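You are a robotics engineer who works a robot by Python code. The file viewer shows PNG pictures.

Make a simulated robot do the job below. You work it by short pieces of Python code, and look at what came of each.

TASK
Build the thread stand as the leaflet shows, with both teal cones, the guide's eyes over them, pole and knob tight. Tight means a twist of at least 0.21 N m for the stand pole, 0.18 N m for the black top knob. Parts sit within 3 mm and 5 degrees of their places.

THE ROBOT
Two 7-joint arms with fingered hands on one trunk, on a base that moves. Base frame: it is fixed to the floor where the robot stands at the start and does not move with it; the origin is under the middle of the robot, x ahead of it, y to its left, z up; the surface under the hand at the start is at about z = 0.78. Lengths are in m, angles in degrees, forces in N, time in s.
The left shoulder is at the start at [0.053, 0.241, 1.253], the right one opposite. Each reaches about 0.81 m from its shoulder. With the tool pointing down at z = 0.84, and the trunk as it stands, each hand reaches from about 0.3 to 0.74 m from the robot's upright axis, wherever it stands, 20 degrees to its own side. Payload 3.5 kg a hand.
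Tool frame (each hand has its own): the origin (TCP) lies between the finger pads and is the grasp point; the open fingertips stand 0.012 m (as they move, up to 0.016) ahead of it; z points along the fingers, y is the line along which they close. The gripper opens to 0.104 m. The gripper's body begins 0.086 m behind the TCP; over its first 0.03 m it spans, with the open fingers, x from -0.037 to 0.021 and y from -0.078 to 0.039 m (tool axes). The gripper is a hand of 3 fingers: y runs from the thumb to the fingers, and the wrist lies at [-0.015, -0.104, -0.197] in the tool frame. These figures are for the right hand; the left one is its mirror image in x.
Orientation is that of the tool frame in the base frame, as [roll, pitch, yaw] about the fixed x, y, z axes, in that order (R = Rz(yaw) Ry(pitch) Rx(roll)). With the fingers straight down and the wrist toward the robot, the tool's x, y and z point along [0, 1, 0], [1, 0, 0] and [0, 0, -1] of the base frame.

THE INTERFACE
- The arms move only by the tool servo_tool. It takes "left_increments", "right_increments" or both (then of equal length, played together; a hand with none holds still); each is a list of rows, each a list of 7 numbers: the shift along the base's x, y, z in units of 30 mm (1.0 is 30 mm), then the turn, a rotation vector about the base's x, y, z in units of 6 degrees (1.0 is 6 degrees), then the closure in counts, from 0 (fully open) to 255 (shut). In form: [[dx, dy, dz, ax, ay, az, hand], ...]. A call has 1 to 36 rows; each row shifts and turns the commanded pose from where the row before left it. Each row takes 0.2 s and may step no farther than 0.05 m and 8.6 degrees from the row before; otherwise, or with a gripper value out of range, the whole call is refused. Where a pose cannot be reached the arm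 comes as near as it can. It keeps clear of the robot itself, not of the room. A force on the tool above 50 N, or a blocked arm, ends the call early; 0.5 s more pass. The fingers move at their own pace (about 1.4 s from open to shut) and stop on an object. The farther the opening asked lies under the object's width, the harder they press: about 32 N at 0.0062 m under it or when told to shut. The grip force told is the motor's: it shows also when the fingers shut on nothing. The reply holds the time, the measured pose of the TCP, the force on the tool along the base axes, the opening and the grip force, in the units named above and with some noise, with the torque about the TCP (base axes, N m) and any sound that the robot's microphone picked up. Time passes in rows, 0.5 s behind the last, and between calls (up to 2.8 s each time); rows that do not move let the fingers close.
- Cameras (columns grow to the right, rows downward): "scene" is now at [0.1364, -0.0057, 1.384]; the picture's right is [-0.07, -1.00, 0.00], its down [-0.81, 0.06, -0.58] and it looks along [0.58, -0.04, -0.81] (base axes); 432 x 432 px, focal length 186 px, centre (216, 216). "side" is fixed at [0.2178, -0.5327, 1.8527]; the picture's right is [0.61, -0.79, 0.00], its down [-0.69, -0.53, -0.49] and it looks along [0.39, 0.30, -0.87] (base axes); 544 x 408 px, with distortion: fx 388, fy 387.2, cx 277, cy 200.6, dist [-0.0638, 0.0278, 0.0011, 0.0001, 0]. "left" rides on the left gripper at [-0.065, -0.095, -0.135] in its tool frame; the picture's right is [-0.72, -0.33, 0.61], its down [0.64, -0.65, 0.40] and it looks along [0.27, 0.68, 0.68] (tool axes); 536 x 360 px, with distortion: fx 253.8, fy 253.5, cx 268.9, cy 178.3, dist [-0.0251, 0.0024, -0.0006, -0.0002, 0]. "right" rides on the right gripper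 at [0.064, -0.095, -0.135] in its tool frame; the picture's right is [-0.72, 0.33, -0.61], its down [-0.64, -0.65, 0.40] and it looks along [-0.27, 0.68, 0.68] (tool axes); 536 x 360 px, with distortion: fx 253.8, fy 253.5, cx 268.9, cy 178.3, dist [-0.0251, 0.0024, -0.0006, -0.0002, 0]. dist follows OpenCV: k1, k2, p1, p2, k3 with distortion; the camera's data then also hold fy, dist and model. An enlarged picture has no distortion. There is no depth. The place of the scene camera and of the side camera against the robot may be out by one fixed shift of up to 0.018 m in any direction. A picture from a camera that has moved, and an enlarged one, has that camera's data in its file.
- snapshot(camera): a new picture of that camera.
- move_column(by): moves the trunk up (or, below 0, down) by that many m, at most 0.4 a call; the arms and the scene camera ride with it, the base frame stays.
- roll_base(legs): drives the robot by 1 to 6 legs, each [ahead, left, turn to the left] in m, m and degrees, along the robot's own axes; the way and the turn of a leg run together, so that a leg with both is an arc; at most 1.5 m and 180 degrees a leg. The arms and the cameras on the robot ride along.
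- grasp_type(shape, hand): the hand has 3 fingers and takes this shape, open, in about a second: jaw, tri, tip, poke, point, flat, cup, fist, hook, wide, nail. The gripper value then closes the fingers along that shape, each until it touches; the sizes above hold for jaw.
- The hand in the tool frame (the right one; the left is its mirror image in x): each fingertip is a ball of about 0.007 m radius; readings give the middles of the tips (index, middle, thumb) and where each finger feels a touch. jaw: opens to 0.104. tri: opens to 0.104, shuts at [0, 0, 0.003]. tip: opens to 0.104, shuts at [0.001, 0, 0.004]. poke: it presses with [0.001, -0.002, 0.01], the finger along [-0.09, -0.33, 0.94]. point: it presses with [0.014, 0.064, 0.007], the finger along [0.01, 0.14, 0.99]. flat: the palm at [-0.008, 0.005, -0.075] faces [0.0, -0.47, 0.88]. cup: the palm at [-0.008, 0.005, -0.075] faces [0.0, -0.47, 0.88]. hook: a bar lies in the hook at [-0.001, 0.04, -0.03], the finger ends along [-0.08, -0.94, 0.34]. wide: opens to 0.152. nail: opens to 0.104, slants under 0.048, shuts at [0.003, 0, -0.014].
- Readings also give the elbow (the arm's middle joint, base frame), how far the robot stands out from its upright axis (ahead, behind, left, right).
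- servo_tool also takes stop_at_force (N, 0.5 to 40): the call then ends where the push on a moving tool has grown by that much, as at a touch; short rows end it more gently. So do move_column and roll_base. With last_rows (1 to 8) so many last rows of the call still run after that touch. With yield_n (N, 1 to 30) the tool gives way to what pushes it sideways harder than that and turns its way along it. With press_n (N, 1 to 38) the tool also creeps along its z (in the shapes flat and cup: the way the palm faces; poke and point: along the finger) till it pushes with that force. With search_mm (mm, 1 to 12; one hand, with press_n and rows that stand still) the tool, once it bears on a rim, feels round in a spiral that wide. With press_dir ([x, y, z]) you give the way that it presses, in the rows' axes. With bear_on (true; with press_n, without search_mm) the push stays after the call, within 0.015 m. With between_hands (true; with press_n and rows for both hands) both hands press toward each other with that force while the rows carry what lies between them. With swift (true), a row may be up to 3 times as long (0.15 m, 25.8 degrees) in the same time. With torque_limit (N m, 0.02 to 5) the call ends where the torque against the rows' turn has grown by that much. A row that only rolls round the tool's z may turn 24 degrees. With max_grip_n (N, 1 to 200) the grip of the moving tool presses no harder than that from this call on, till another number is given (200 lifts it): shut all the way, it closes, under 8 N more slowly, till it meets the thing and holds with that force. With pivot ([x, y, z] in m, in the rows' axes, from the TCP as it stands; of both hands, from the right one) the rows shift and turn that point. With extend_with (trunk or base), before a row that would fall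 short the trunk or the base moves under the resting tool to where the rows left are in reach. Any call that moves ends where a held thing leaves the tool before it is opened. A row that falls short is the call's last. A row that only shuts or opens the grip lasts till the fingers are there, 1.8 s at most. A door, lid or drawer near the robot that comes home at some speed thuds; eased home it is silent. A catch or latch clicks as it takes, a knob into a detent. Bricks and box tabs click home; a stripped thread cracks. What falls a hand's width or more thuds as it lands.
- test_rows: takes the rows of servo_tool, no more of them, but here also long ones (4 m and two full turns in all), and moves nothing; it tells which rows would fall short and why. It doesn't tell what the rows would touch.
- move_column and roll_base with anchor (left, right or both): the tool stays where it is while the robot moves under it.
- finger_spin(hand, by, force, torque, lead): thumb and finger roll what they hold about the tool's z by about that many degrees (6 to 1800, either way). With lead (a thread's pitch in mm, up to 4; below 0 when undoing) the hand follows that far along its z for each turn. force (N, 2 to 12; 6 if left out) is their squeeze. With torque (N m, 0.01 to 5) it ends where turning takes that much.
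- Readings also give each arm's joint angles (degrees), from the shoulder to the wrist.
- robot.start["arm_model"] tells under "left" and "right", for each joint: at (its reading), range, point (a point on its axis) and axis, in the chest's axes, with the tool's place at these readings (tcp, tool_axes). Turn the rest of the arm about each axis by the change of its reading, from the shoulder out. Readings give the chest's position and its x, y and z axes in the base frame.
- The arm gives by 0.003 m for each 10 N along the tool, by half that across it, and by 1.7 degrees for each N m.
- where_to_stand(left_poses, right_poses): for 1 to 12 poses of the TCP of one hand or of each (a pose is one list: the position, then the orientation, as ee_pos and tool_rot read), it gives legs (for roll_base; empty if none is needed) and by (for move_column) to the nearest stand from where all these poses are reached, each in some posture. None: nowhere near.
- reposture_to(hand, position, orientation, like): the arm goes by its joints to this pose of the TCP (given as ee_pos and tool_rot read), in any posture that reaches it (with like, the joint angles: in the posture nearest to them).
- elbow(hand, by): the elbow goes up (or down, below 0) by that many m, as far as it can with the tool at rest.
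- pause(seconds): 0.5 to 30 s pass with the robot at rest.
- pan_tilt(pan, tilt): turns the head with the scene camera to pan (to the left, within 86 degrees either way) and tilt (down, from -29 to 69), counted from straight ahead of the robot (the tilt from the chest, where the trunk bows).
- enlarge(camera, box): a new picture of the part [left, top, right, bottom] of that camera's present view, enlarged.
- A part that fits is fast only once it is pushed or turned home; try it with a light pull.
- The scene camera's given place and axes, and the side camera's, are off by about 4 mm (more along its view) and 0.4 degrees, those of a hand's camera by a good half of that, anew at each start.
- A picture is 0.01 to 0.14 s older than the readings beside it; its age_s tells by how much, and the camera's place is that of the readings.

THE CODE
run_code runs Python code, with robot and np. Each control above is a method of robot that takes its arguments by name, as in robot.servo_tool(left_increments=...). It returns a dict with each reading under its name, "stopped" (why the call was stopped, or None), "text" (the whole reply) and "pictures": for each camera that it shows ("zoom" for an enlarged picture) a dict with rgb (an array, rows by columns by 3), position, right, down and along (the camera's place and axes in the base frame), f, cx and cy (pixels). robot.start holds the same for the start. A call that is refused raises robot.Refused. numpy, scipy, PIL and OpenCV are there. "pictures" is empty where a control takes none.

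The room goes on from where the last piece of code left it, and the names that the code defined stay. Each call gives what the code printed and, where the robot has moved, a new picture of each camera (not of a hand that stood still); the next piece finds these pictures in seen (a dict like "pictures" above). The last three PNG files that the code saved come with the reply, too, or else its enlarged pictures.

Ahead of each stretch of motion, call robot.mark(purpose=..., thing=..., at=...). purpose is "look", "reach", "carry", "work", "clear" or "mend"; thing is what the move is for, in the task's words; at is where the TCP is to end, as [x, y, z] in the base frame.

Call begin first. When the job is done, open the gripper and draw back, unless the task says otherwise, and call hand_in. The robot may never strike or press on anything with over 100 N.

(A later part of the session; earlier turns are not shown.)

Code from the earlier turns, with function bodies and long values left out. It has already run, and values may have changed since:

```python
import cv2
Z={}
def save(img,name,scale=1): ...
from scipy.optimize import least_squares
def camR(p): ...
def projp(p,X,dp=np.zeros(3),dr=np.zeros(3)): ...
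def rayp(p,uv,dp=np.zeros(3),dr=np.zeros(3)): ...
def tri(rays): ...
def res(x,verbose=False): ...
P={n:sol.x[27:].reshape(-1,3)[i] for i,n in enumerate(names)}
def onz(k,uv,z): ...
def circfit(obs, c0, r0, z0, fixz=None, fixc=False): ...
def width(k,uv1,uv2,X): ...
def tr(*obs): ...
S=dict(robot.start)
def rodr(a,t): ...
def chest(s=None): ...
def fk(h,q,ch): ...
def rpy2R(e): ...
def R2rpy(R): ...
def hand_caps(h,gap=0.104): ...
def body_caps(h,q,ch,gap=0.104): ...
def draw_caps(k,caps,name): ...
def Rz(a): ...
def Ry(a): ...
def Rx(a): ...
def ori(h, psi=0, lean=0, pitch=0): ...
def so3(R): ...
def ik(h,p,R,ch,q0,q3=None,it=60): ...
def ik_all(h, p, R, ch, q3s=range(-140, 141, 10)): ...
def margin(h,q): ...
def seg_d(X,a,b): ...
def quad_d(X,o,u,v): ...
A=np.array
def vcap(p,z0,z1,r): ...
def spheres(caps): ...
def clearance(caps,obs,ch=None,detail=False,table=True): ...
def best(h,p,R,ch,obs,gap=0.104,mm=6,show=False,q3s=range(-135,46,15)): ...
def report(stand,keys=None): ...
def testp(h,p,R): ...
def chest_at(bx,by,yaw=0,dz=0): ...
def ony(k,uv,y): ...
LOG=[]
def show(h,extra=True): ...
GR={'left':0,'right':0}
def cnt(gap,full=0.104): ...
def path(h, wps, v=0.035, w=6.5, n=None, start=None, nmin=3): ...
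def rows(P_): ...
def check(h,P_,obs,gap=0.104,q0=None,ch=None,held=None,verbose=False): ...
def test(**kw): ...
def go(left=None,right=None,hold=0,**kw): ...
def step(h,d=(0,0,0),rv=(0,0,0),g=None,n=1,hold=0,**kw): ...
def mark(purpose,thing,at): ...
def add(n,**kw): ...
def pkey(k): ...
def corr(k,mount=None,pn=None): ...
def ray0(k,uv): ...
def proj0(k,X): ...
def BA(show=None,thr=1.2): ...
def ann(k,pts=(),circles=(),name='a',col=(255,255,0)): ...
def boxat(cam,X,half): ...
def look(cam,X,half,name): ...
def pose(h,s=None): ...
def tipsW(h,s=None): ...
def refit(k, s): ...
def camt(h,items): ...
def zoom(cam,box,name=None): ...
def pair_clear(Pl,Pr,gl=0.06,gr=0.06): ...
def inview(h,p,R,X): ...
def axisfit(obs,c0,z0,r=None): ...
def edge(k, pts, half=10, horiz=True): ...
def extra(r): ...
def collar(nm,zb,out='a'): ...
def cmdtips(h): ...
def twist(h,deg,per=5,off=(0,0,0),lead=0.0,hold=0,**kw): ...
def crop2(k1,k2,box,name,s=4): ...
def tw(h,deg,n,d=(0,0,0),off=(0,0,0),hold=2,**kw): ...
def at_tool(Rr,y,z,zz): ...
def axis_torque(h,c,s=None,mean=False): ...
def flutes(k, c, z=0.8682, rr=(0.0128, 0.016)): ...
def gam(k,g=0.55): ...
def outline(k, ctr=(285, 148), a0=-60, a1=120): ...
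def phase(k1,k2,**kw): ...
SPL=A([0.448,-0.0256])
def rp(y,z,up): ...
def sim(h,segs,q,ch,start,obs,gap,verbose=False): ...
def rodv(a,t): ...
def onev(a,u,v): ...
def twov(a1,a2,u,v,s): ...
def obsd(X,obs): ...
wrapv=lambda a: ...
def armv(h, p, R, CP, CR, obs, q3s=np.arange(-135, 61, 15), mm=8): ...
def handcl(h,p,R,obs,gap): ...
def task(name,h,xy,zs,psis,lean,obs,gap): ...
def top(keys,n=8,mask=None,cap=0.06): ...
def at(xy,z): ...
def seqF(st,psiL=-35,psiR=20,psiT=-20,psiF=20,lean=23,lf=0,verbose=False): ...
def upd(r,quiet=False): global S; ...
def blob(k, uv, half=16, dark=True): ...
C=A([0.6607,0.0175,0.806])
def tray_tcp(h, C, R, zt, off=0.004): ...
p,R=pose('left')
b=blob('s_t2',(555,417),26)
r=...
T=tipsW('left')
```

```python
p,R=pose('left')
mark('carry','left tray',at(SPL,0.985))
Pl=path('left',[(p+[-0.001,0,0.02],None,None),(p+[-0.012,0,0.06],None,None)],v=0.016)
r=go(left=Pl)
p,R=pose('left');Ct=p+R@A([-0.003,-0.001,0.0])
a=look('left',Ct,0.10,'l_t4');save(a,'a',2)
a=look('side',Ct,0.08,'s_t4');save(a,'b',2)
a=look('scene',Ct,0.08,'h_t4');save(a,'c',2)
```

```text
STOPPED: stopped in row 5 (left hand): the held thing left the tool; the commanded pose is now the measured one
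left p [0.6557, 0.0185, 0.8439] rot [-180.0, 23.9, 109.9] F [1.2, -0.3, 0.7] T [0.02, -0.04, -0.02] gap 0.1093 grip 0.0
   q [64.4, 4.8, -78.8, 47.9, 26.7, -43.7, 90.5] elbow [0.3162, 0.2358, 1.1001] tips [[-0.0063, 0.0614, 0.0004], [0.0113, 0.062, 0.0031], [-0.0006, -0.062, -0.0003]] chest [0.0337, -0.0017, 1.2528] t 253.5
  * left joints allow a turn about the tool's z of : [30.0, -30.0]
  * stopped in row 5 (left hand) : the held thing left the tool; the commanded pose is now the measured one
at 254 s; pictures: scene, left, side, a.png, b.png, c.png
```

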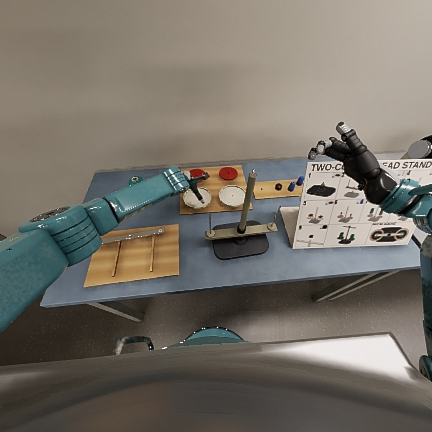

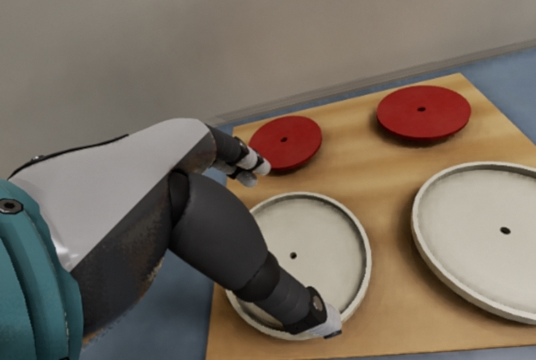

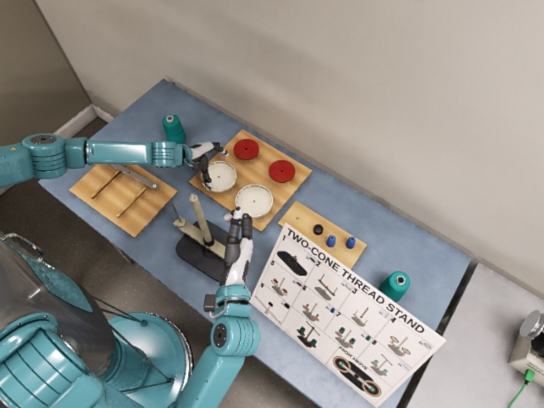

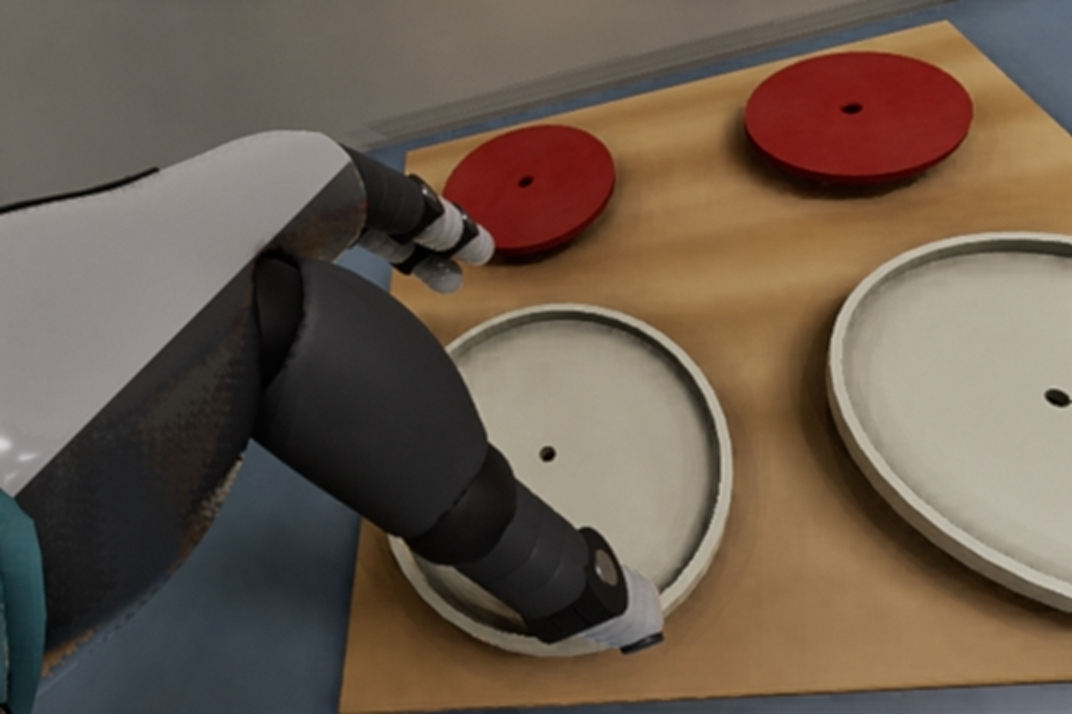

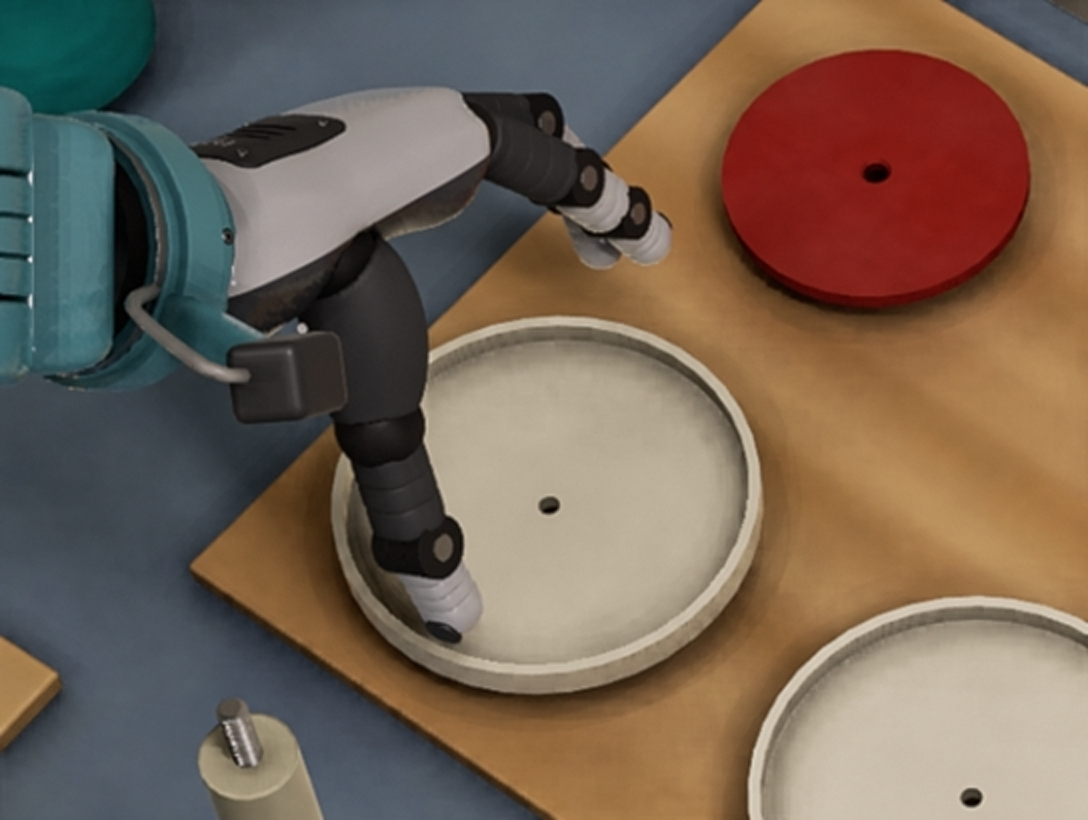

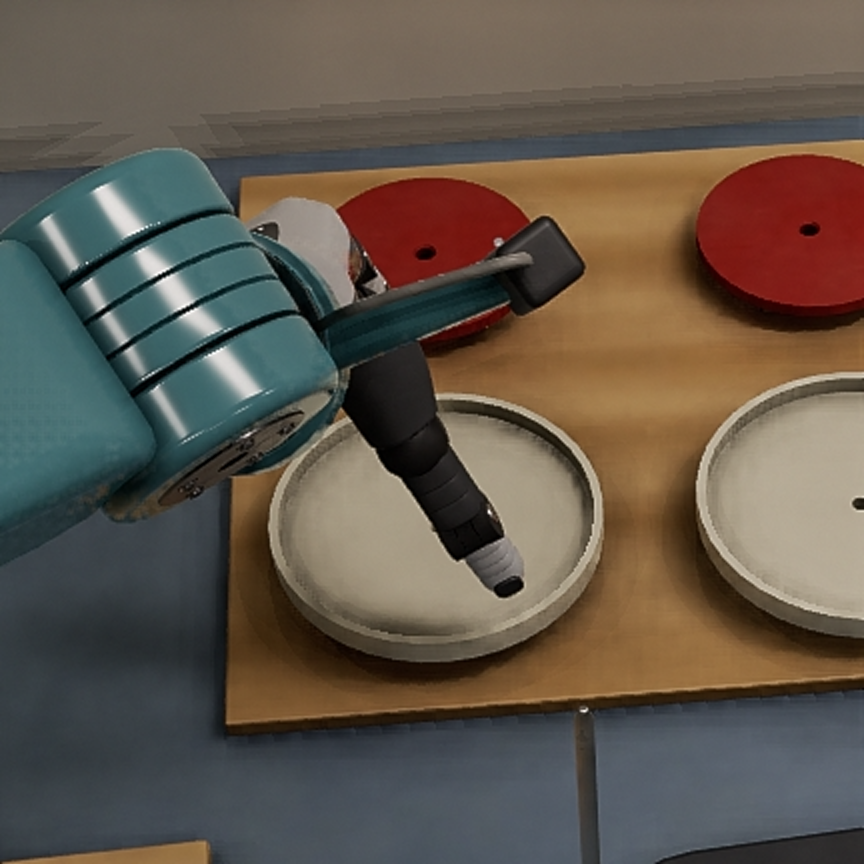

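```python
p,R=pose('left')
b1=blob('l_t4',(547,454),22);b2=blob('s_t4',(549,505),26)
print(onz('l_t4',b1,0.8044),onz('s_t4',b2,0.8044),tri([ray0('l_t4',b1),ray0('s_t4',b2)]))
for nm,a,b in (('thumb joint',(604,568),(443,548)),('idx dip',(468,228),(638,212)),('idx pip',(428,200),(588,177))):
    X=tri([ray0('l_t4',a),ray0('s_t4',b)]);print(nm,((X-p)@R).round(4))
print(S['left_fingertips'])
print(LOG[-1]['text'])
print(LOG[-2]['text'])
a=look('left',p+R@A([0,0.06,-0.015]),0.04,'l_f');save(a,'a',2)
a=look('side',p+R@A([0,0.0,-0.025]),0.065,'s_f');save(a,'b',2)
```

```text
[0.6528 0.0182 0.8044] [0.6526 0.0188 0.8044] [0.652  0.0179 0.8061]
thumb joint [-0.0106 -0.0593 -0.023 ]
idx dip [-0.0106  0.0609 -0.01  ]
idx pip [-0.0137  0.0517 -0.0359]
[[-0.0063, 0.0614, 0.0004], [0.0113, 0.062, 0.0031], [-0.0006, -0.062, -0.0003]]
t: 253.5
left_ee_pos: [0.6557, 0.0185, 0.8439]
left_tool_rot: [-180.0, 23.9, 109.9]
left_contact_force: [1.2, -0.3, 0.7]
left_ft_torque: [0.02, -0.04, -0.02]
left_finger_gap: 0.1093
left_grasp_force: 0.0
left_shape: wide
left_fingertips: [[-0.0063, 0.0614, 0.0004], [0.0113, 0.062, 0.0031], [-0.0006, -0.062, -0.0003]]
left_joint angles: [64.4, 4.8, -78.8, 47.9, 26.7, -43.7, 90.5]
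left_elbow: [0.3162, 0.2358, 1.1001]
right_ee_pos: [0.41, -0.2319, 1.155]
right_tool_rot: [-177.5, -89.4, 79.1]
right_contact_force: [-0.4, -0.3, -0.2]
right_ft_torque: [-0.02, 0.02, 0.0]
right_finger_gap: 0.0398
right_grasp_force: 0.1
right_shape: hook
right_fingertips: [[0.009, 0.0332, -0.0158], [-0.0104, 0.0371, -0.0099], [0.0487, 0.0483, -0.0417]]
right_joint angles: [-3.4, 29.7, 25.0, 129.0, 95.9, -54.1, 47.4]
right_elbow: [0.0407, -0.4015, 0.9943]
left joints allow a turn about the tool's z of: [30.0, -30.0]
trunk travel left (down, up): [-0.348, 0.406]
robot x, y, heading: [0.0056, -0.001, -0.1]
stands out: [0.726, 0.24, 0.309, 0.475]
chest position: [0.0337, -0.0017, 1.2528]
chest axes: [[0.9957, 0.0, -0.0924], [0.0, 1.0, 0.0004], [0.0924, -0.0004, 0.9957]]
head pan, tilt: [-3.9, 54.4]
stopped in row 5 (left hand): the held thing left the tool; the commanded pose is now the measured one
t: 252.1
left_ee_pos: [0.6609, 0.0199, 0.8057]
left_tool_rot: [179.9, 24.0, 109.9]
left_contact_force: [-1.0, 0.1, 1.6]
left_ft_torque: [0.06, -0.04, 0.0]
left_finger_gap: 0.1112
left_grasp_force: 9.5
left_shape: wide
left_fingertips: [[-0.007, 0.06, 0.0019], [0.0111, 0.0603, 0.0029], [-0.0013, -0.0633, -0.0009]]
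left_touch: [[-0.0061, 0.0533, -0.0031], [0.0104, 0.0551, 0.0011], [-0.0006, -0.0578, -0.0045]]
left_joint angles: [63.1, -3.0, -80.7, 29.6, 29.1, -32.7, 87.1]
left_elbow: [0.3103, 0.1953, 1.0986]
right_ee_pos: [0.4093, -0.2317, 1.1557]
right_tool_rot: [172.4, -89.4, 89.2]
right_contact_force: [-0.9, -0.2, 0.1]
right_ft_torque: [0.02, 0.0, 0.01]
right_finger_gap: 0.0398
right_grasp_force: 0.0
right_shape: hook
right_fingertips: [[0.009, 0.0332, -0.0158], [-0.0104, 0.0371, -0.0099], [0.0487, 0.0483, -0.0417]]
right_joint angles: [-3.4, 29.7, 25.0, 129.0, 95.9, -54.1, 47.4]
right_elbow: [0.0407, -0.4015, 0.9943]
left joints allow a turn about the tool's z of: [20.0, -10.0]
trunk travel left (down, up): [-0.349, 0.405]
robot x, y, heading: [0.0056, -0.001, -0.1]
stands out: [0.731, 0.24, 0.296, 0.475]
chest position: [0.033, -0.0012, 1.2528]
chest axes: [[0.9958, 0.0, -0.0918], [0.0, 1.0, 0.0], [0.0918, 0.0, 0.9958]]
head pan, tilt: [-3.9, 54.4]
at 254 s; pictures: a.png, b.png
```

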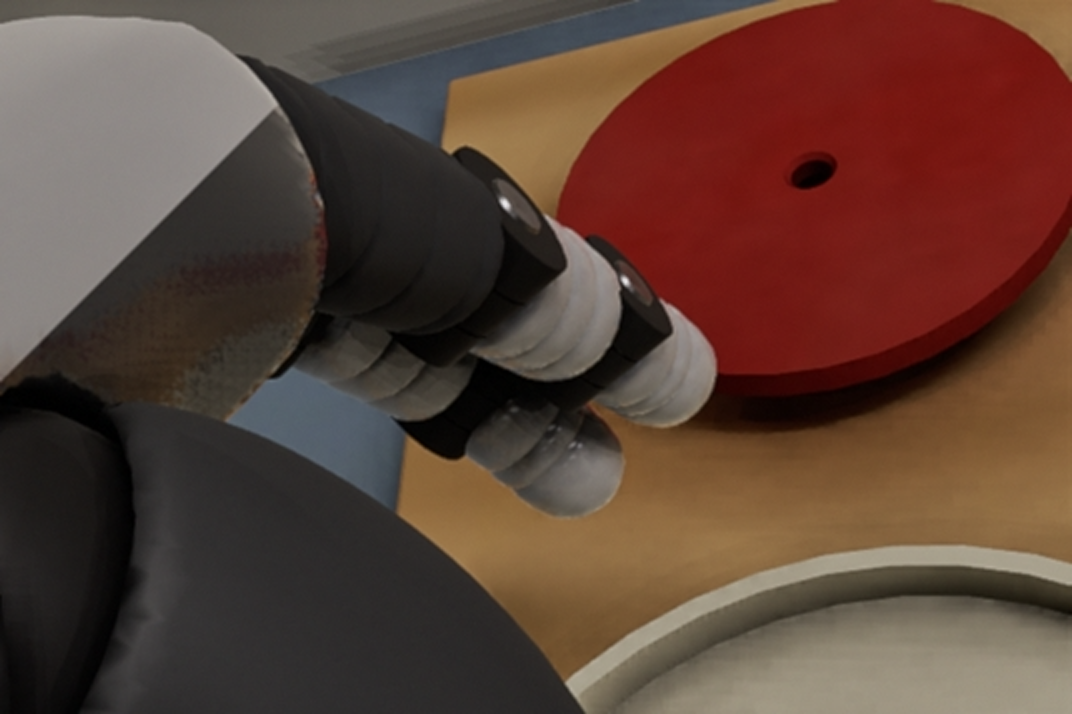

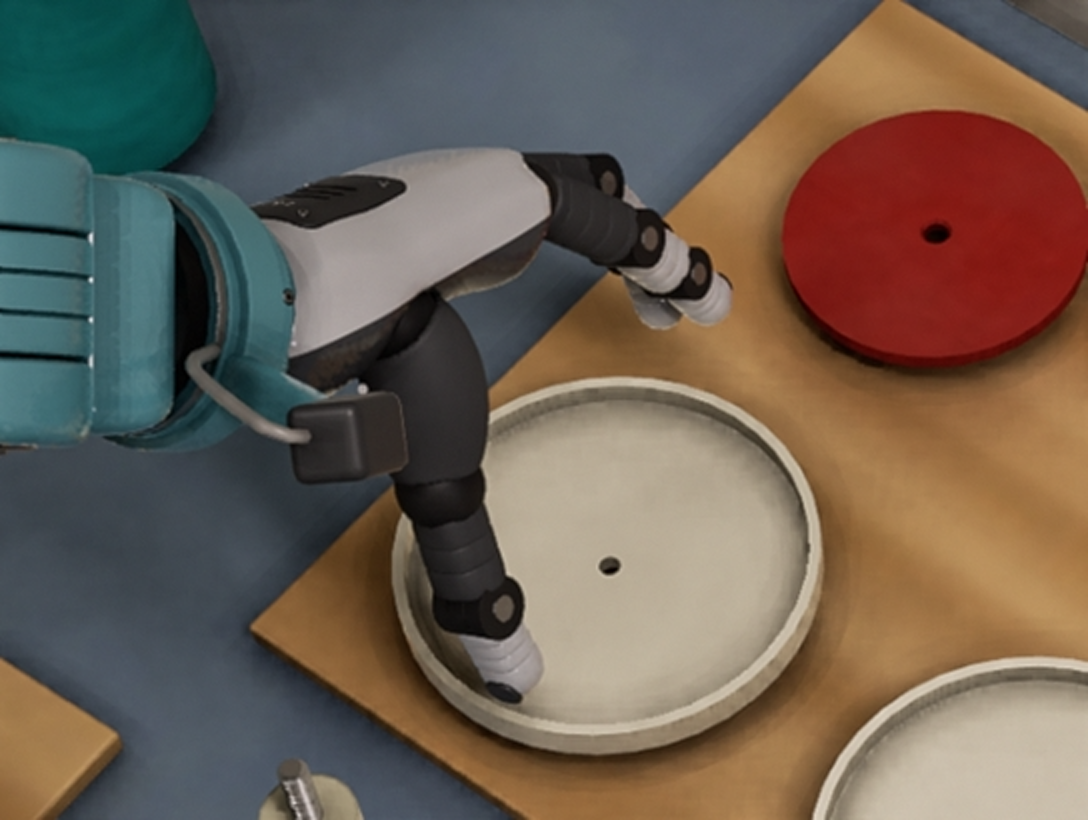

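```python
C=A([0.6526,0.0184,0.806]);Rt=ori('left',20,24)
tp=tray_tcp('left',C,Rt,0.0015,off=0.003);tp[2]=0.8075;print(tp,(C-tp)@Rt)
p,R=pose('left')
mark('mend','left tray',tp)
Pl=path('left',[(at(tp,0.838),Rt,0),(at(tp,0.825),Rt,0),(tp,Rt,4)],v=0.008)
Pl=[Pl[0]]+[(a,b,0 if i<len(Pl)-3 else 4) for i,(a,b,c) in enumerate(Pl[1:])]
print(len(Pl),[round(a[0][2],3) for a in Pl])
r=go(left=Pl)
p,R=pose('left');T=tipsW('left');print(p,[(np.linalg.norm(t[:2]-C[:2]).round(4),t[2].round(4)) for t in T])
```

```text
[0.6514 0.0218 0.8075] [-0.0027  0.      0.0028]
8 [np.float64(0.843), np.float64(0.842), np.float64(0.838), np.float64(0.83), np.float64(0.822), np.float64(0.814), np.float64(0.809), np.float64(0.808)]
left p [0.65, 0.0238, 0.8092] rot [-179.8, 24.0, 110.1] F [-0.9, 1.1, 0.3] T [0.0, 0.02, 0.03] gap 0.1498 grip 0.0
   q [61.5, 2.5, -78.8, 41.2, 24.4, -38.2, 90.7] elbow [0.3067, 0.2258, 1.0906] tips [[-0.0055, 0.0818, -0.0136], [0.0104, 0.0822, -0.0114], [0.0, -0.0824, -0.0144]] chest [0.0334, -0.0012, 1.2528] t 255.2
  * left joints allow a turn about the tool's z of : [30.0, -20.0]
[0.6504 0.0232 0.8086] [(np.float64(0.0817), np.float64(0.8231)), (np.float64(0.0841), np.float64(0.8146)), (np.float64(0.0835), np.float64(0.822))]
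at 255 s; pictures: scene, left, side
```

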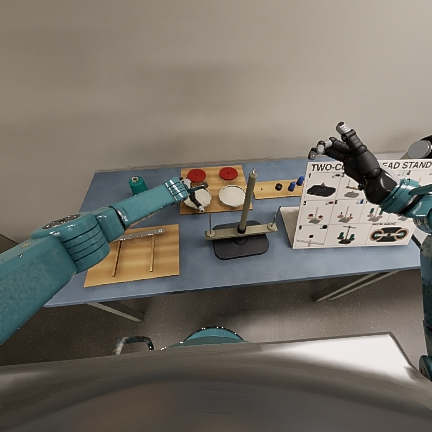

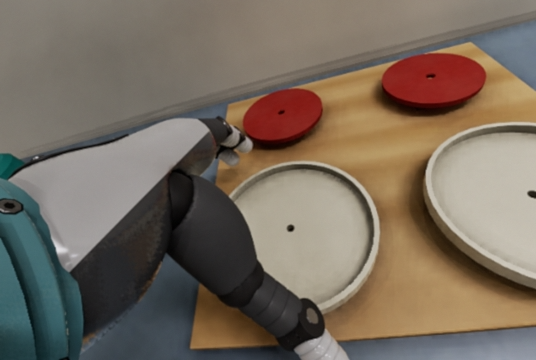

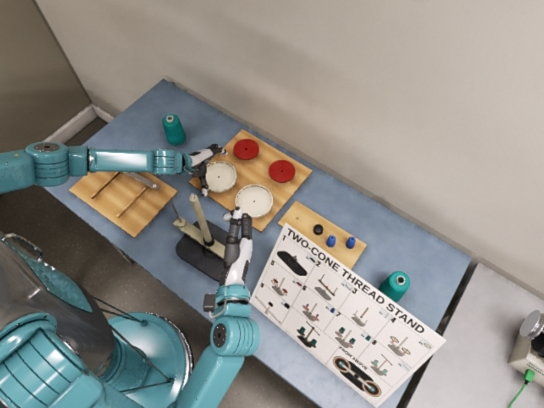

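```python
d=A([0.6514,0.0215,0.8058])-p
r=upd(robot.servo_tool(left_increments=[[*[float(v/0.03) for v in d],0,0,0,12],[0,0,0,0,0,0,120]],max_grip_n=16));GR['left']=120
show('left');extra(r)
p,R=pose('left');T=tipsW('left');print(p,[(np.linalg.norm(t[:2]-C[:2]).round(4),t[2].round(4)) for t in T])
print([(p+R@A(t)).round(4) for t in S['left_touch'] if t is not None])
a=look('left',C,0.10,'l_t5');ann('l_t5',[at(C,0.8044)],[(at(C,0.8114),0.058,[0,0,1])],name='a')
a=look('side',C,0.08,'s_t5');ann('s_t5',[at(C,0.8044)],[(at(C,0.8114),0.058,[0,0,1])],name='b')
```

```text
left p [0.6531, 0.0229, 0.8077] rot [-180.0, 24.0, 110.1] F [-0.5, -0.1, 0.4] T [-0.05, -0.04, 0.02] gap 0.1089 grip 16.6
   q [61.6, 1.1, -78.8, 38.4, 24.7, -36.8, 90.0] elbow [0.3067, 0.2175, 1.0869] tips [[-0.0059, 0.0596, 0.0024], [0.0112, 0.0583, 0.0045], [-0.0009, -0.0642, -0.0007]] chest [0.0333, -0.0012, 1.2528] t 257.1
  * left_touch : [[-0.0055, 0.0527, -0.0018], [0.0113, 0.0536, 0.0008], [-0.0018, -0.057, -0.0038]]
  * left joints allow a turn about the tool's z of : [30.0, -20.0]
[0.653  0.0217 0.8064] [(np.float64(0.0612), np.float64(0.8066)), (np.float64(0.0608), np.float64(0.7977)), (np.float64(0.0628), np.float64(0.8074))]
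[array([0.7039, 0.0357, 0.8102]), array([0.6999, 0.0494, 0.801 ]), array([0.5994, 0.0021, 0.8106])]
at 257 s; pictures: scene, left, side, a.png, b.png
```

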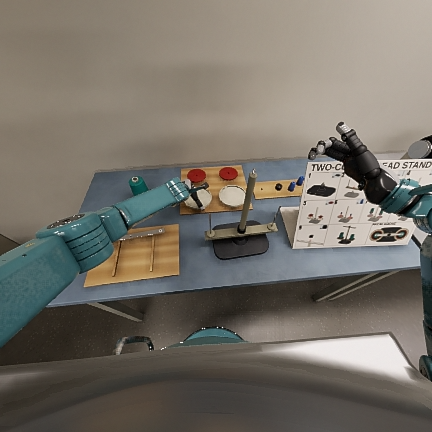

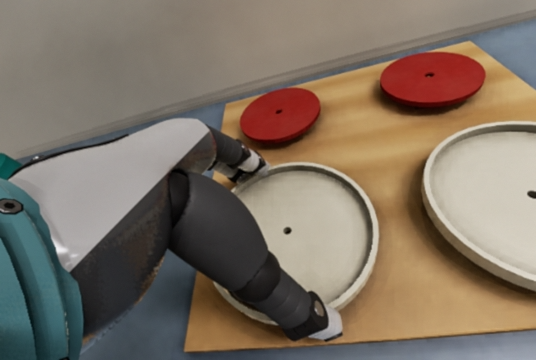

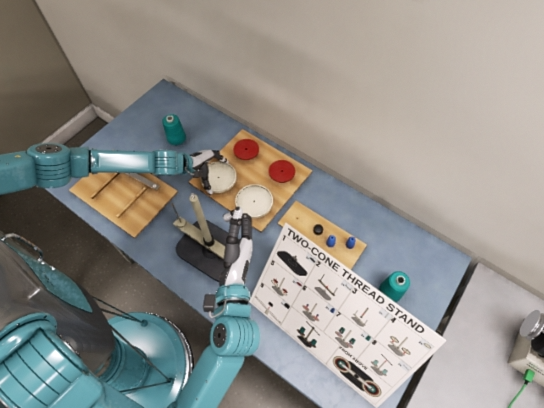

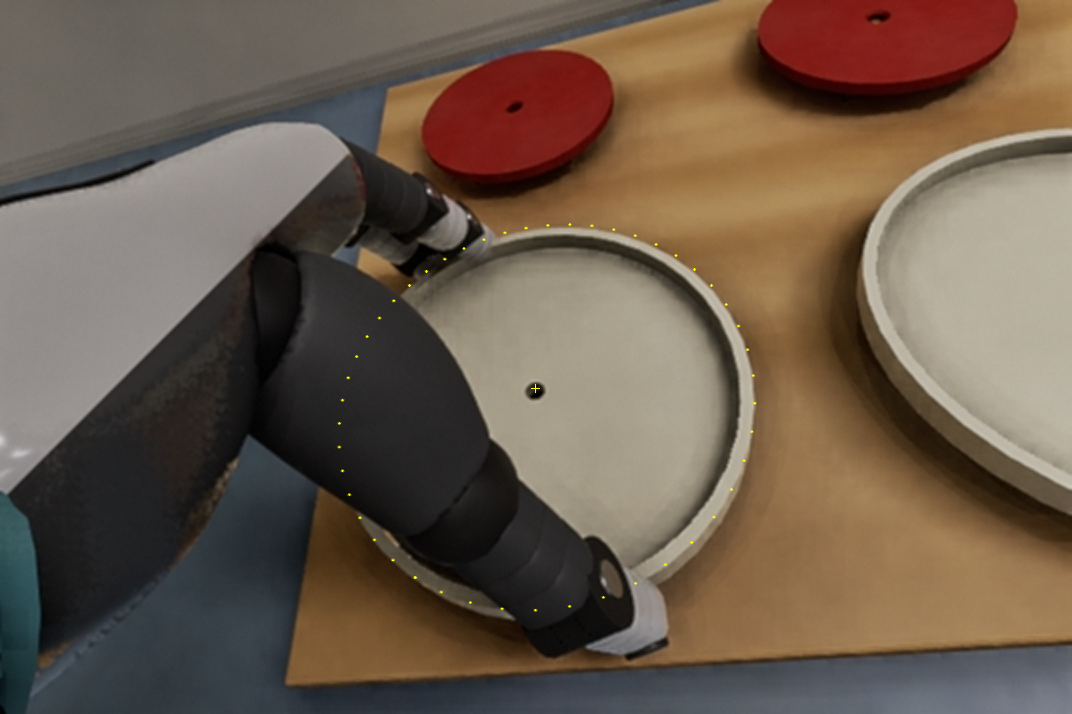

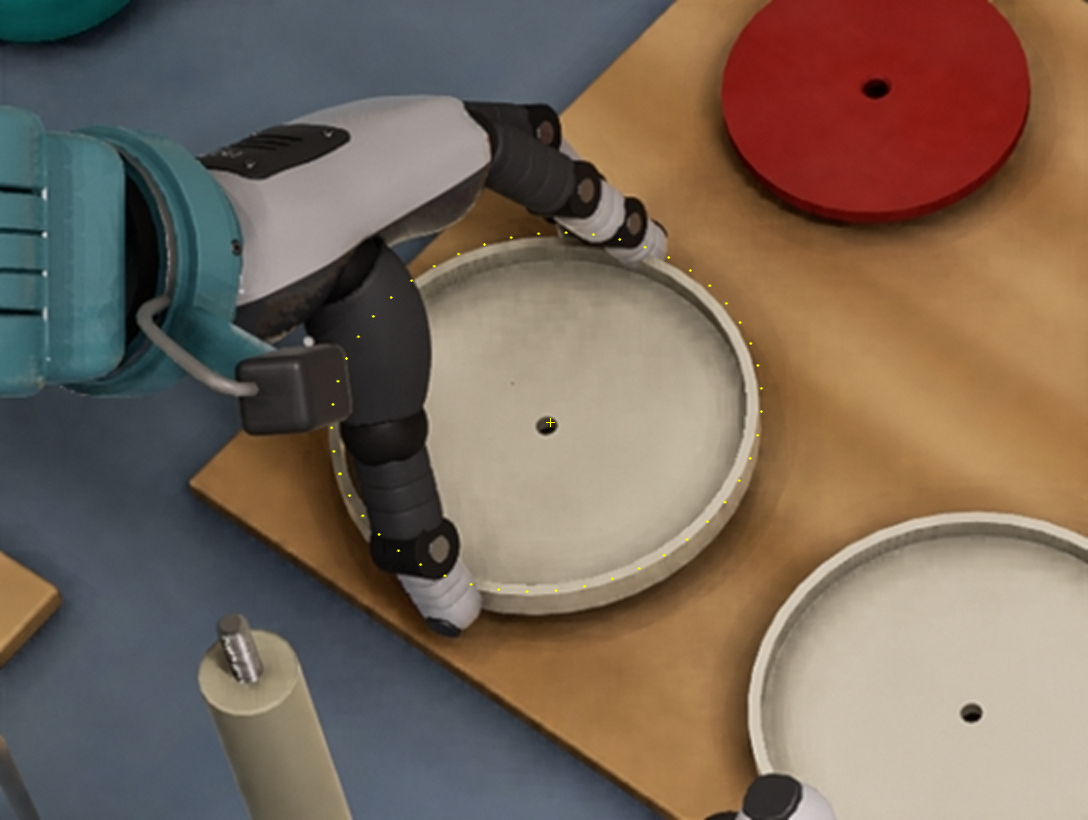

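```python
mark('carry','left tray',at(SPL,0.985))
p5,R5=pose('left')
r=step('left',d=(0,0,0.015),n=4,hold=1)
p,R=pose('left');Ct=p+R@((at(C,0.8044)-p5)@R5)
a=look('left',Ct,0.10,'l_t6');ann('l_t6',[Ct],[(Ct+[0,0,0.007],0.058,[0,0,1])],name='a')
a=look('side',Ct,0.08,'s_t6');ann('s_t6',[Ct],[(Ct+[0,0,0.007],0.058,[0,0,1])],name='b')
a=look('scene',Ct,0.08,'h_t6');ann('h_t6',[Ct],[(Ct+[0,0,0.007],0.058,[0,0,1])],name='c')
```

```text
left p [0.6522, 0.0219, 0.8208] rot [-179.8, 24.0, 110.1] F [-0.6, -0.2, -0.3] T [0.0, 0.02, 0.01] gap 0.1079 grip 16.2
   q [62.2, 3.1, -78.2, 43.4, 24.6, -40.2, 90.4] elbow [0.3094, 0.2275, 1.0922] tips [[-0.007, 0.0595, 0.0021], [0.0112, 0.0583, 0.0045], [-0.0006, -0.0642, -0.0009]] chest [0.0334, -0.0012, 1.2528] t 258.5
  * left_touch : [[-0.0054, 0.0531, 0.0005], [0.0106, 0.0539, 0.0018], [0.0001, -0.0586, -0.0047]]
  * left joints allow a turn about the tool's z of : [30.0, -20.0]
at 258 s; pictures: scene, left, side, a.png, b.png, c.png
```

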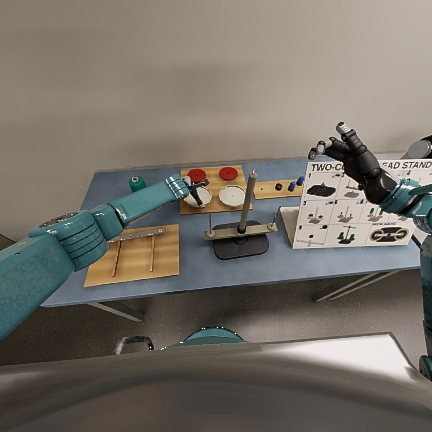

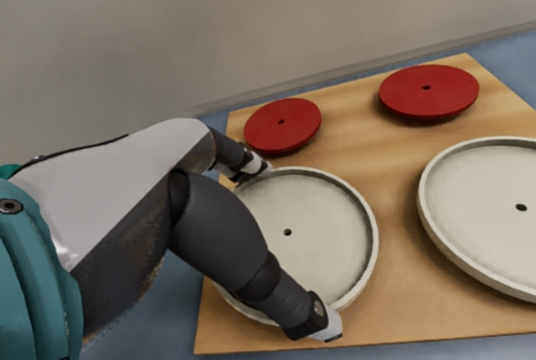

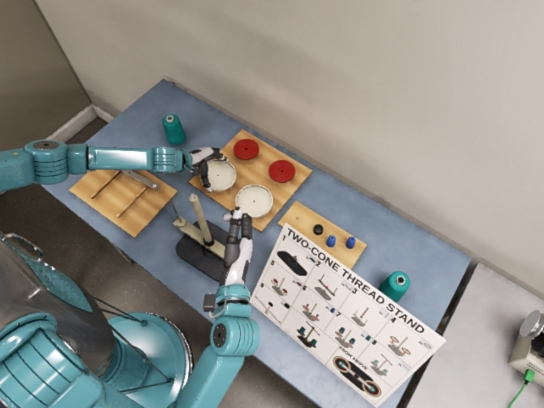

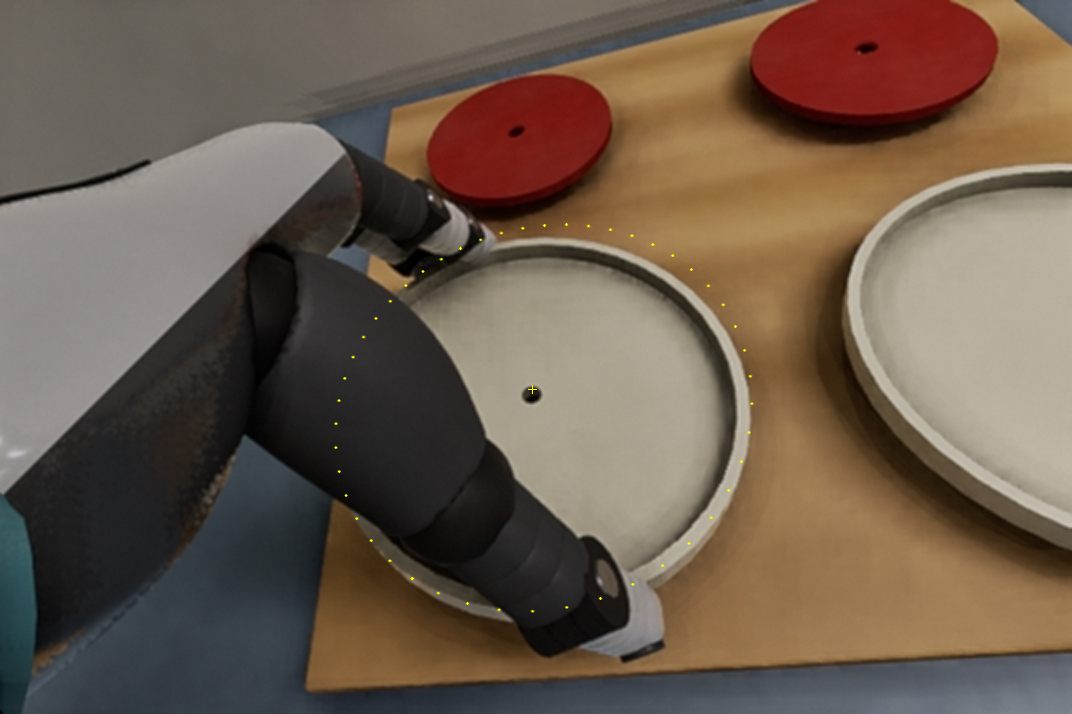

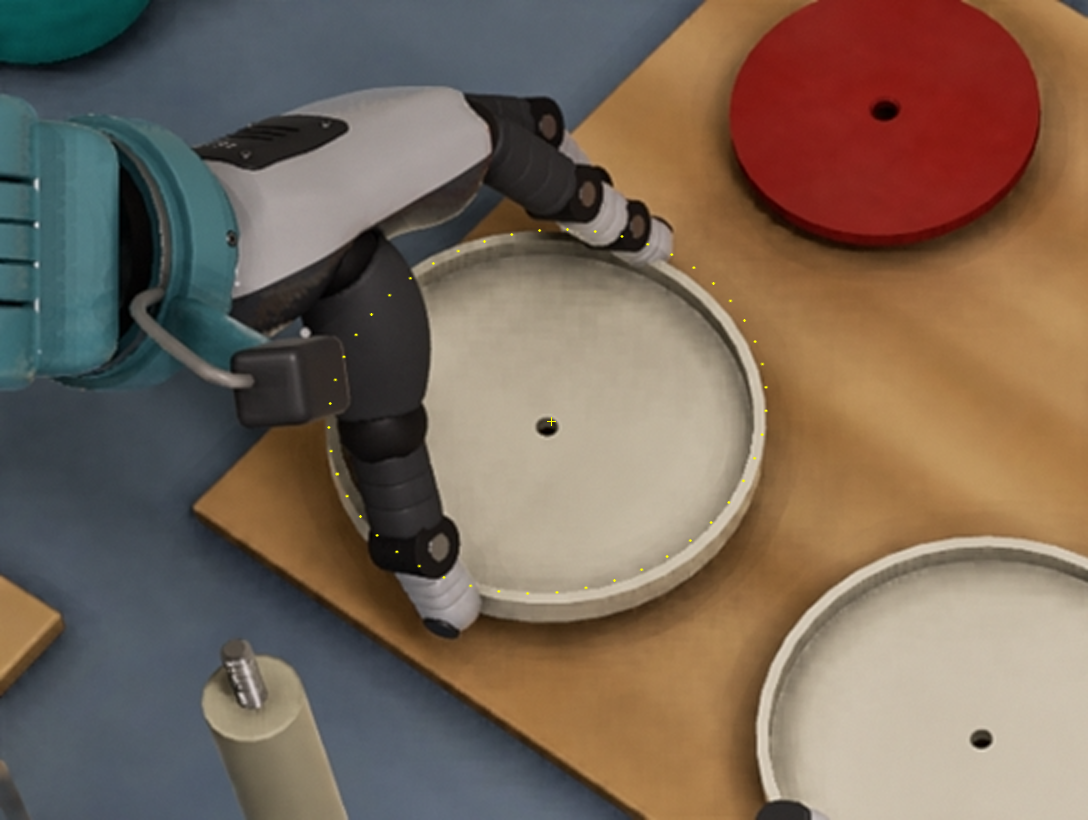

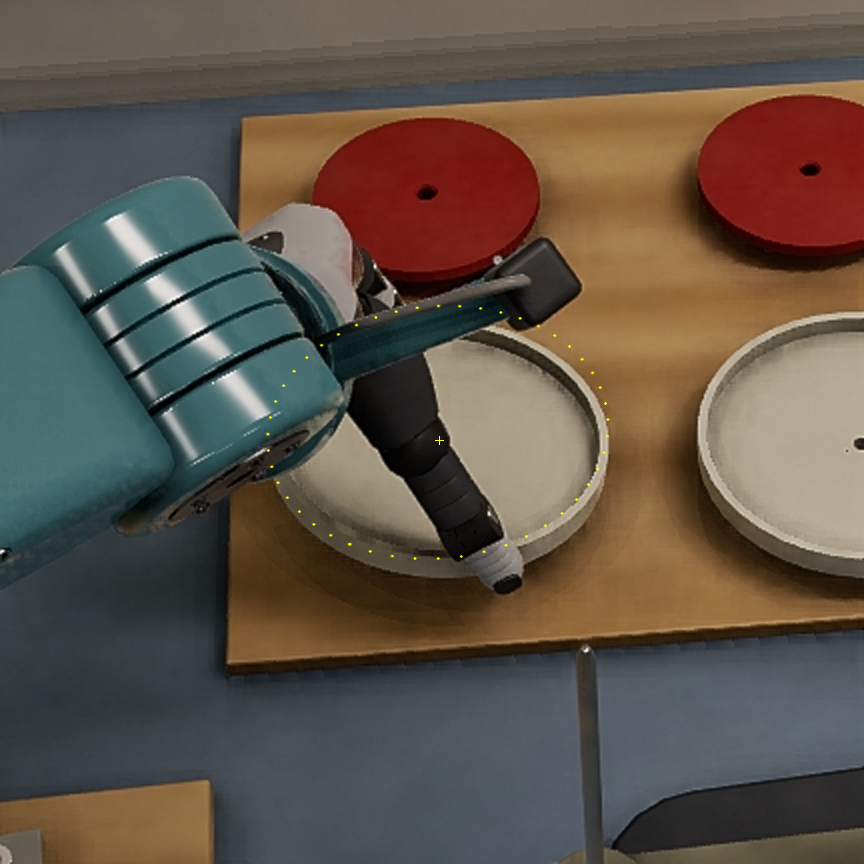

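```python
def discfit(pics,c0,n0=(0,0,1),r=0.058,hgt=0.0105,holes=None,holed=0.007,half=9,fitr=False,skip=None,it=3):
    # outline of a short cylinder (c = middle of its top face) fitted to image edges
    x=np.r_[c0,n0[0]/n0[2],n0[1]/n0[2],r]
    G={k:cv2.GaussianBlur(Z[k]['rgb'].astype(np.float32),(0,0),0.7) for k in pics}
    def outline(x,k,t):
        n=A([x[3],x[4],1]);n/=np.linalg.norm(n);e1=np.cross([0,1,0],n);e1/=np.linalg.norm(e1);e2=np.cross(n,e1)
        rad=np.cos(t)[:,None]*e1+np.sin(t)[:,None]*e2;X=x[:3]+x[5]*rad
        near=((Z[k]['position']-X)*rad).sum(1)>0
        return X-near[:,None]*hgt*n,n
    t=np.linspace(0,2*np.pi,72,endpoint=False)
    for i in range(it):
        obs=[]
        for k in pics:
            X,n=outline(x,k,t);uv=proj0(k,X);X2,_=outline(x,k,t+0.01);tg=proj0(k,X2)-uv;tg/=np.linalg.norm(tg,axis=1)[:,None];nr=np.c_[tg[:,1],-tg[:,0]]
            nr*=np.sign(((uv-uv.mean(0))*nr).sum(1))[:,None]
            s=np.arange(-half,half+0.01,0.5)*(1 if i==0 else 0.6)
            for j in range(len(t)):
                pp=(uv[j]+s[:,None]*nr[j])/2-0.5
                if pp.min()<1 or pp[:,0].max()>G[k].shape[1]-2 or pp[:,1].max()>G[k].shape[0]-2: continue
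                pr=cv2.remap(G[k],pp[None,:,0].astype(np.float32),pp[None,:,1].astype(np.float32),cv2.INTER_LINEAR)[0]
                f=FEAT(pr);g=-np.gradient(f);m=g.argmax()
                if 0<m<len(s)-1 and f[:m+1].max()>0.6 and f[m:].min()<0.35: obs.append((k,t[j],uv[j]+s[m]*nr[j],nr[j]))
        def res(x):
            out=[]
            for k in pics:
                o=[a for a in obs if a[0]==k]
                if o:
                    X,n=outline(x,k,A([a[1] for a in o]));out+=list(((proj0(k,X)-A([a[2] for a in o]))*A([a[3] for a in o])).sum(1))
            n=A([x[3],x[4],1]);n/=np.linalg.norm(n)
            for k,uv in (holes or {}).items(): out+=list(3*(proj0(k,x[:3]-holed*n)-A(uv)))
            out.append((x[5]-r)*(1e3 if fitr else 1e6));return out
        s_=least_squares(res,x,loss='soft_l1',x_scale=[.001,.001,.001,.02,.02,.001]);x=s_.x
    n=A([x[3],x[4],1]);n/=np.linalg.norm(n)
    print('c',x[:3].round(4),'tilt x,y deg',np.degrees(np.arctan(x[3:5])).round(1),'r',x[5].round(4),'n',{k:sum(a[0]==k for a in obs) for k in pics},'med res',np.median(np.abs(s_.fun)).round(2))
    return x[:3],n
def cream(pr):
    s=pr.sum(1)+1e-6;return np.clip((pr[:,2]/(pr[:,0]+1e-6)-0.5)/0.3,0,1)*np.clip((s/3-60)/30,0,1)*np.clip((1.02-pr[:,2]/(pr[:,0]+1e-6))/0.08,0,1)
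FEAT=cream
c,n=discfit(['l_t2','s_t2','h_t2'],at(P['trayL'],0.8114),fitr=True)
c,n=discfit(['l_t5','s_t5'],at(C,0.8114),holes={'l_t5':blob('l_t5',(535,391),22),'s_t5':blob('s_t5',(546,425),26)})
c,n=discfit(['l_t6','s_t6','h_t6'],Ct+[-0.001,0,0.005],(0.02,-0.07,1),holes={'l_t6':blob('l_t6',(532,395),22),'s_t6':blob('s_t6',(547,426),26)},half=12)
ann('l_t6',[c-0.007*n],[(c,0.058,n),(c-0.0105*n,0.058,n)],name='a');ann('h_t6',[c-0.007*n],[(c,0.058,n),(c-0.0105*n,0.058,n)],name='b')
a=look('left',Ct,0.10,'l_t7');print(blob('l_t7',(532,395),22),blob('l_t6',(532,395),22))
```

```text
c [0.6607 0.0173 0.8116] tilt x,y deg [0.7 0.3] r 0.0581 n {'l_t2': 39, 's_t2': 43, 'h_t2': 25} med res 0.4
c [0.6516 0.0185 0.8114] tilt x,y deg [0.4 0. ] r 0.058 n {'l_t5': 33, 's_t5': 33} med res 0.56
c [0.6514 0.0171 0.8239] tilt x,y deg [ 3.1 -6.9] r 0.058 n {'l_t6': 39, 's_t6': 41, 'h_t6': 29} med res 0.58
(np.float64(531.8), np.float64(395.1)) (np.float64(531.8), np.float64(395.1))
at 258 s; pictures: a.png, b.png
```

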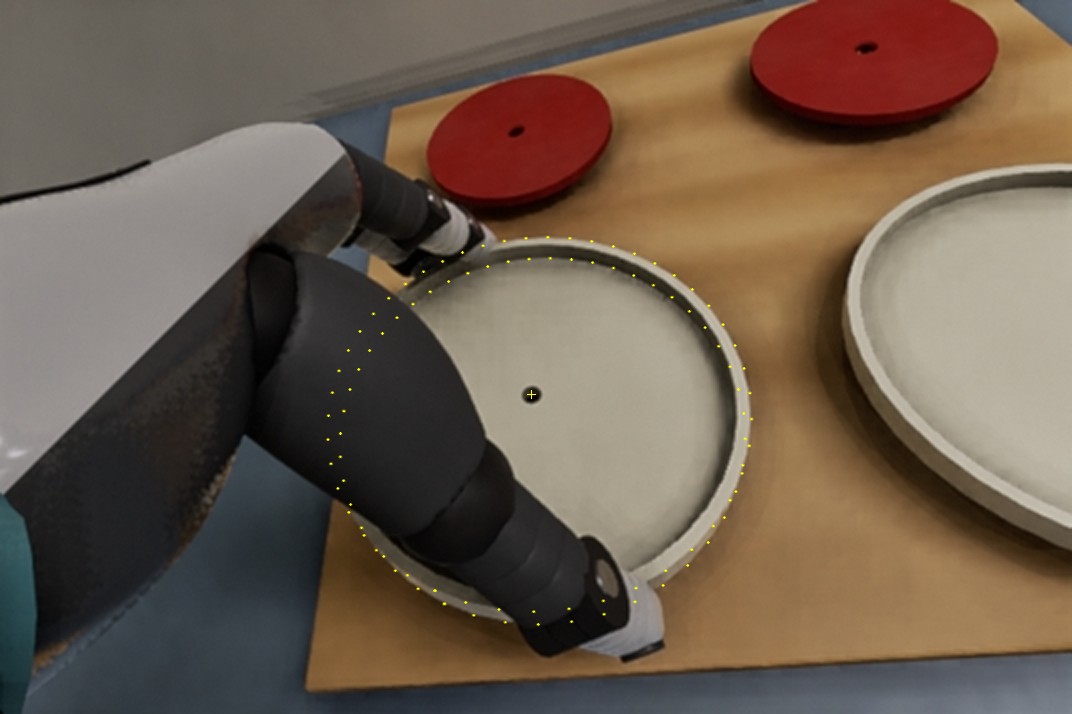

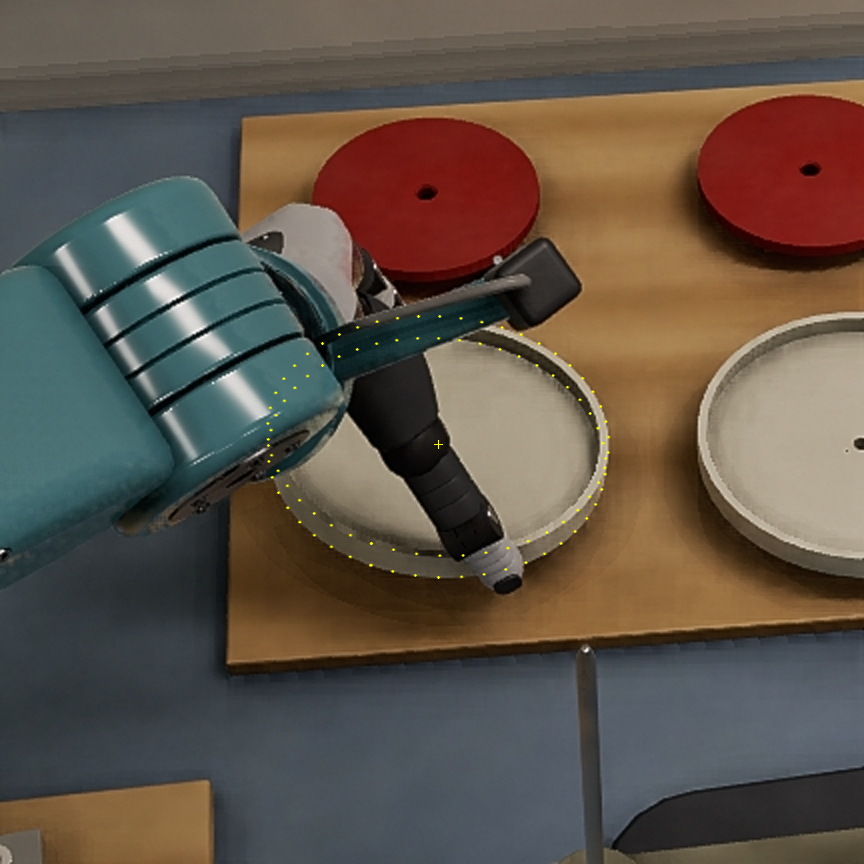

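```python
r=upd(robot.pause(seconds=3));show('left');extra(r)
a=look('left',Ct,0.10,'l_t7');a=look('side',Ct,0.08,'s_t7');a=look('scene',Ct,0.08,'h_t7')
c7,n7=discfit(['l_t7','s_t7','h_t7'],c,n,holes={'l_t7':blob('l_t7',(532,395),22),'s_t7':blob('s_t7',(547,426),26)},half=12)
ann('l_t7',[c-0.007*n],[(c,0.058,n),(c-0.0105*n,0.058,n)],name='a')
```

```text
left p [0.6521, 0.0219, 0.8207] rot [-179.8, 23.9, 110.0] F [-0.1, 0.7, -1.2] T [0.03, 0.01, -0.01] gap 0.1078 grip 16.0
   q [62.2, 3.1, -78.2, 43.4, 24.6, -40.2, 90.4] elbow [0.3094, 0.2275, 1.0922] tips [[-0.0055, 0.0582, 0.0034], [0.0112, 0.0583, 0.0045], [-0.0006, -0.0642, -0.0009]] chest [0.0334, -0.0012, 1.2528] t 261.5
  * left_mean force : [0.08, 0.06, -0.52]
  * left_touch : [[-0.0053, 0.053, 0.0003], [0.0105, 0.0539, 0.0019], [0.0006, -0.0587, -0.0038]]
  * right_mean force : [0.15, 0.0, 0.0]
c [0.6511 0.0172 0.8236] tilt x,y deg [ 2.9 -6.6] r 0.058 n {'l_t7': 43, 's_t7': 40, 'h_t7': 29} med res 0.61
at 261 s; pictures: scene, side, a.png
```

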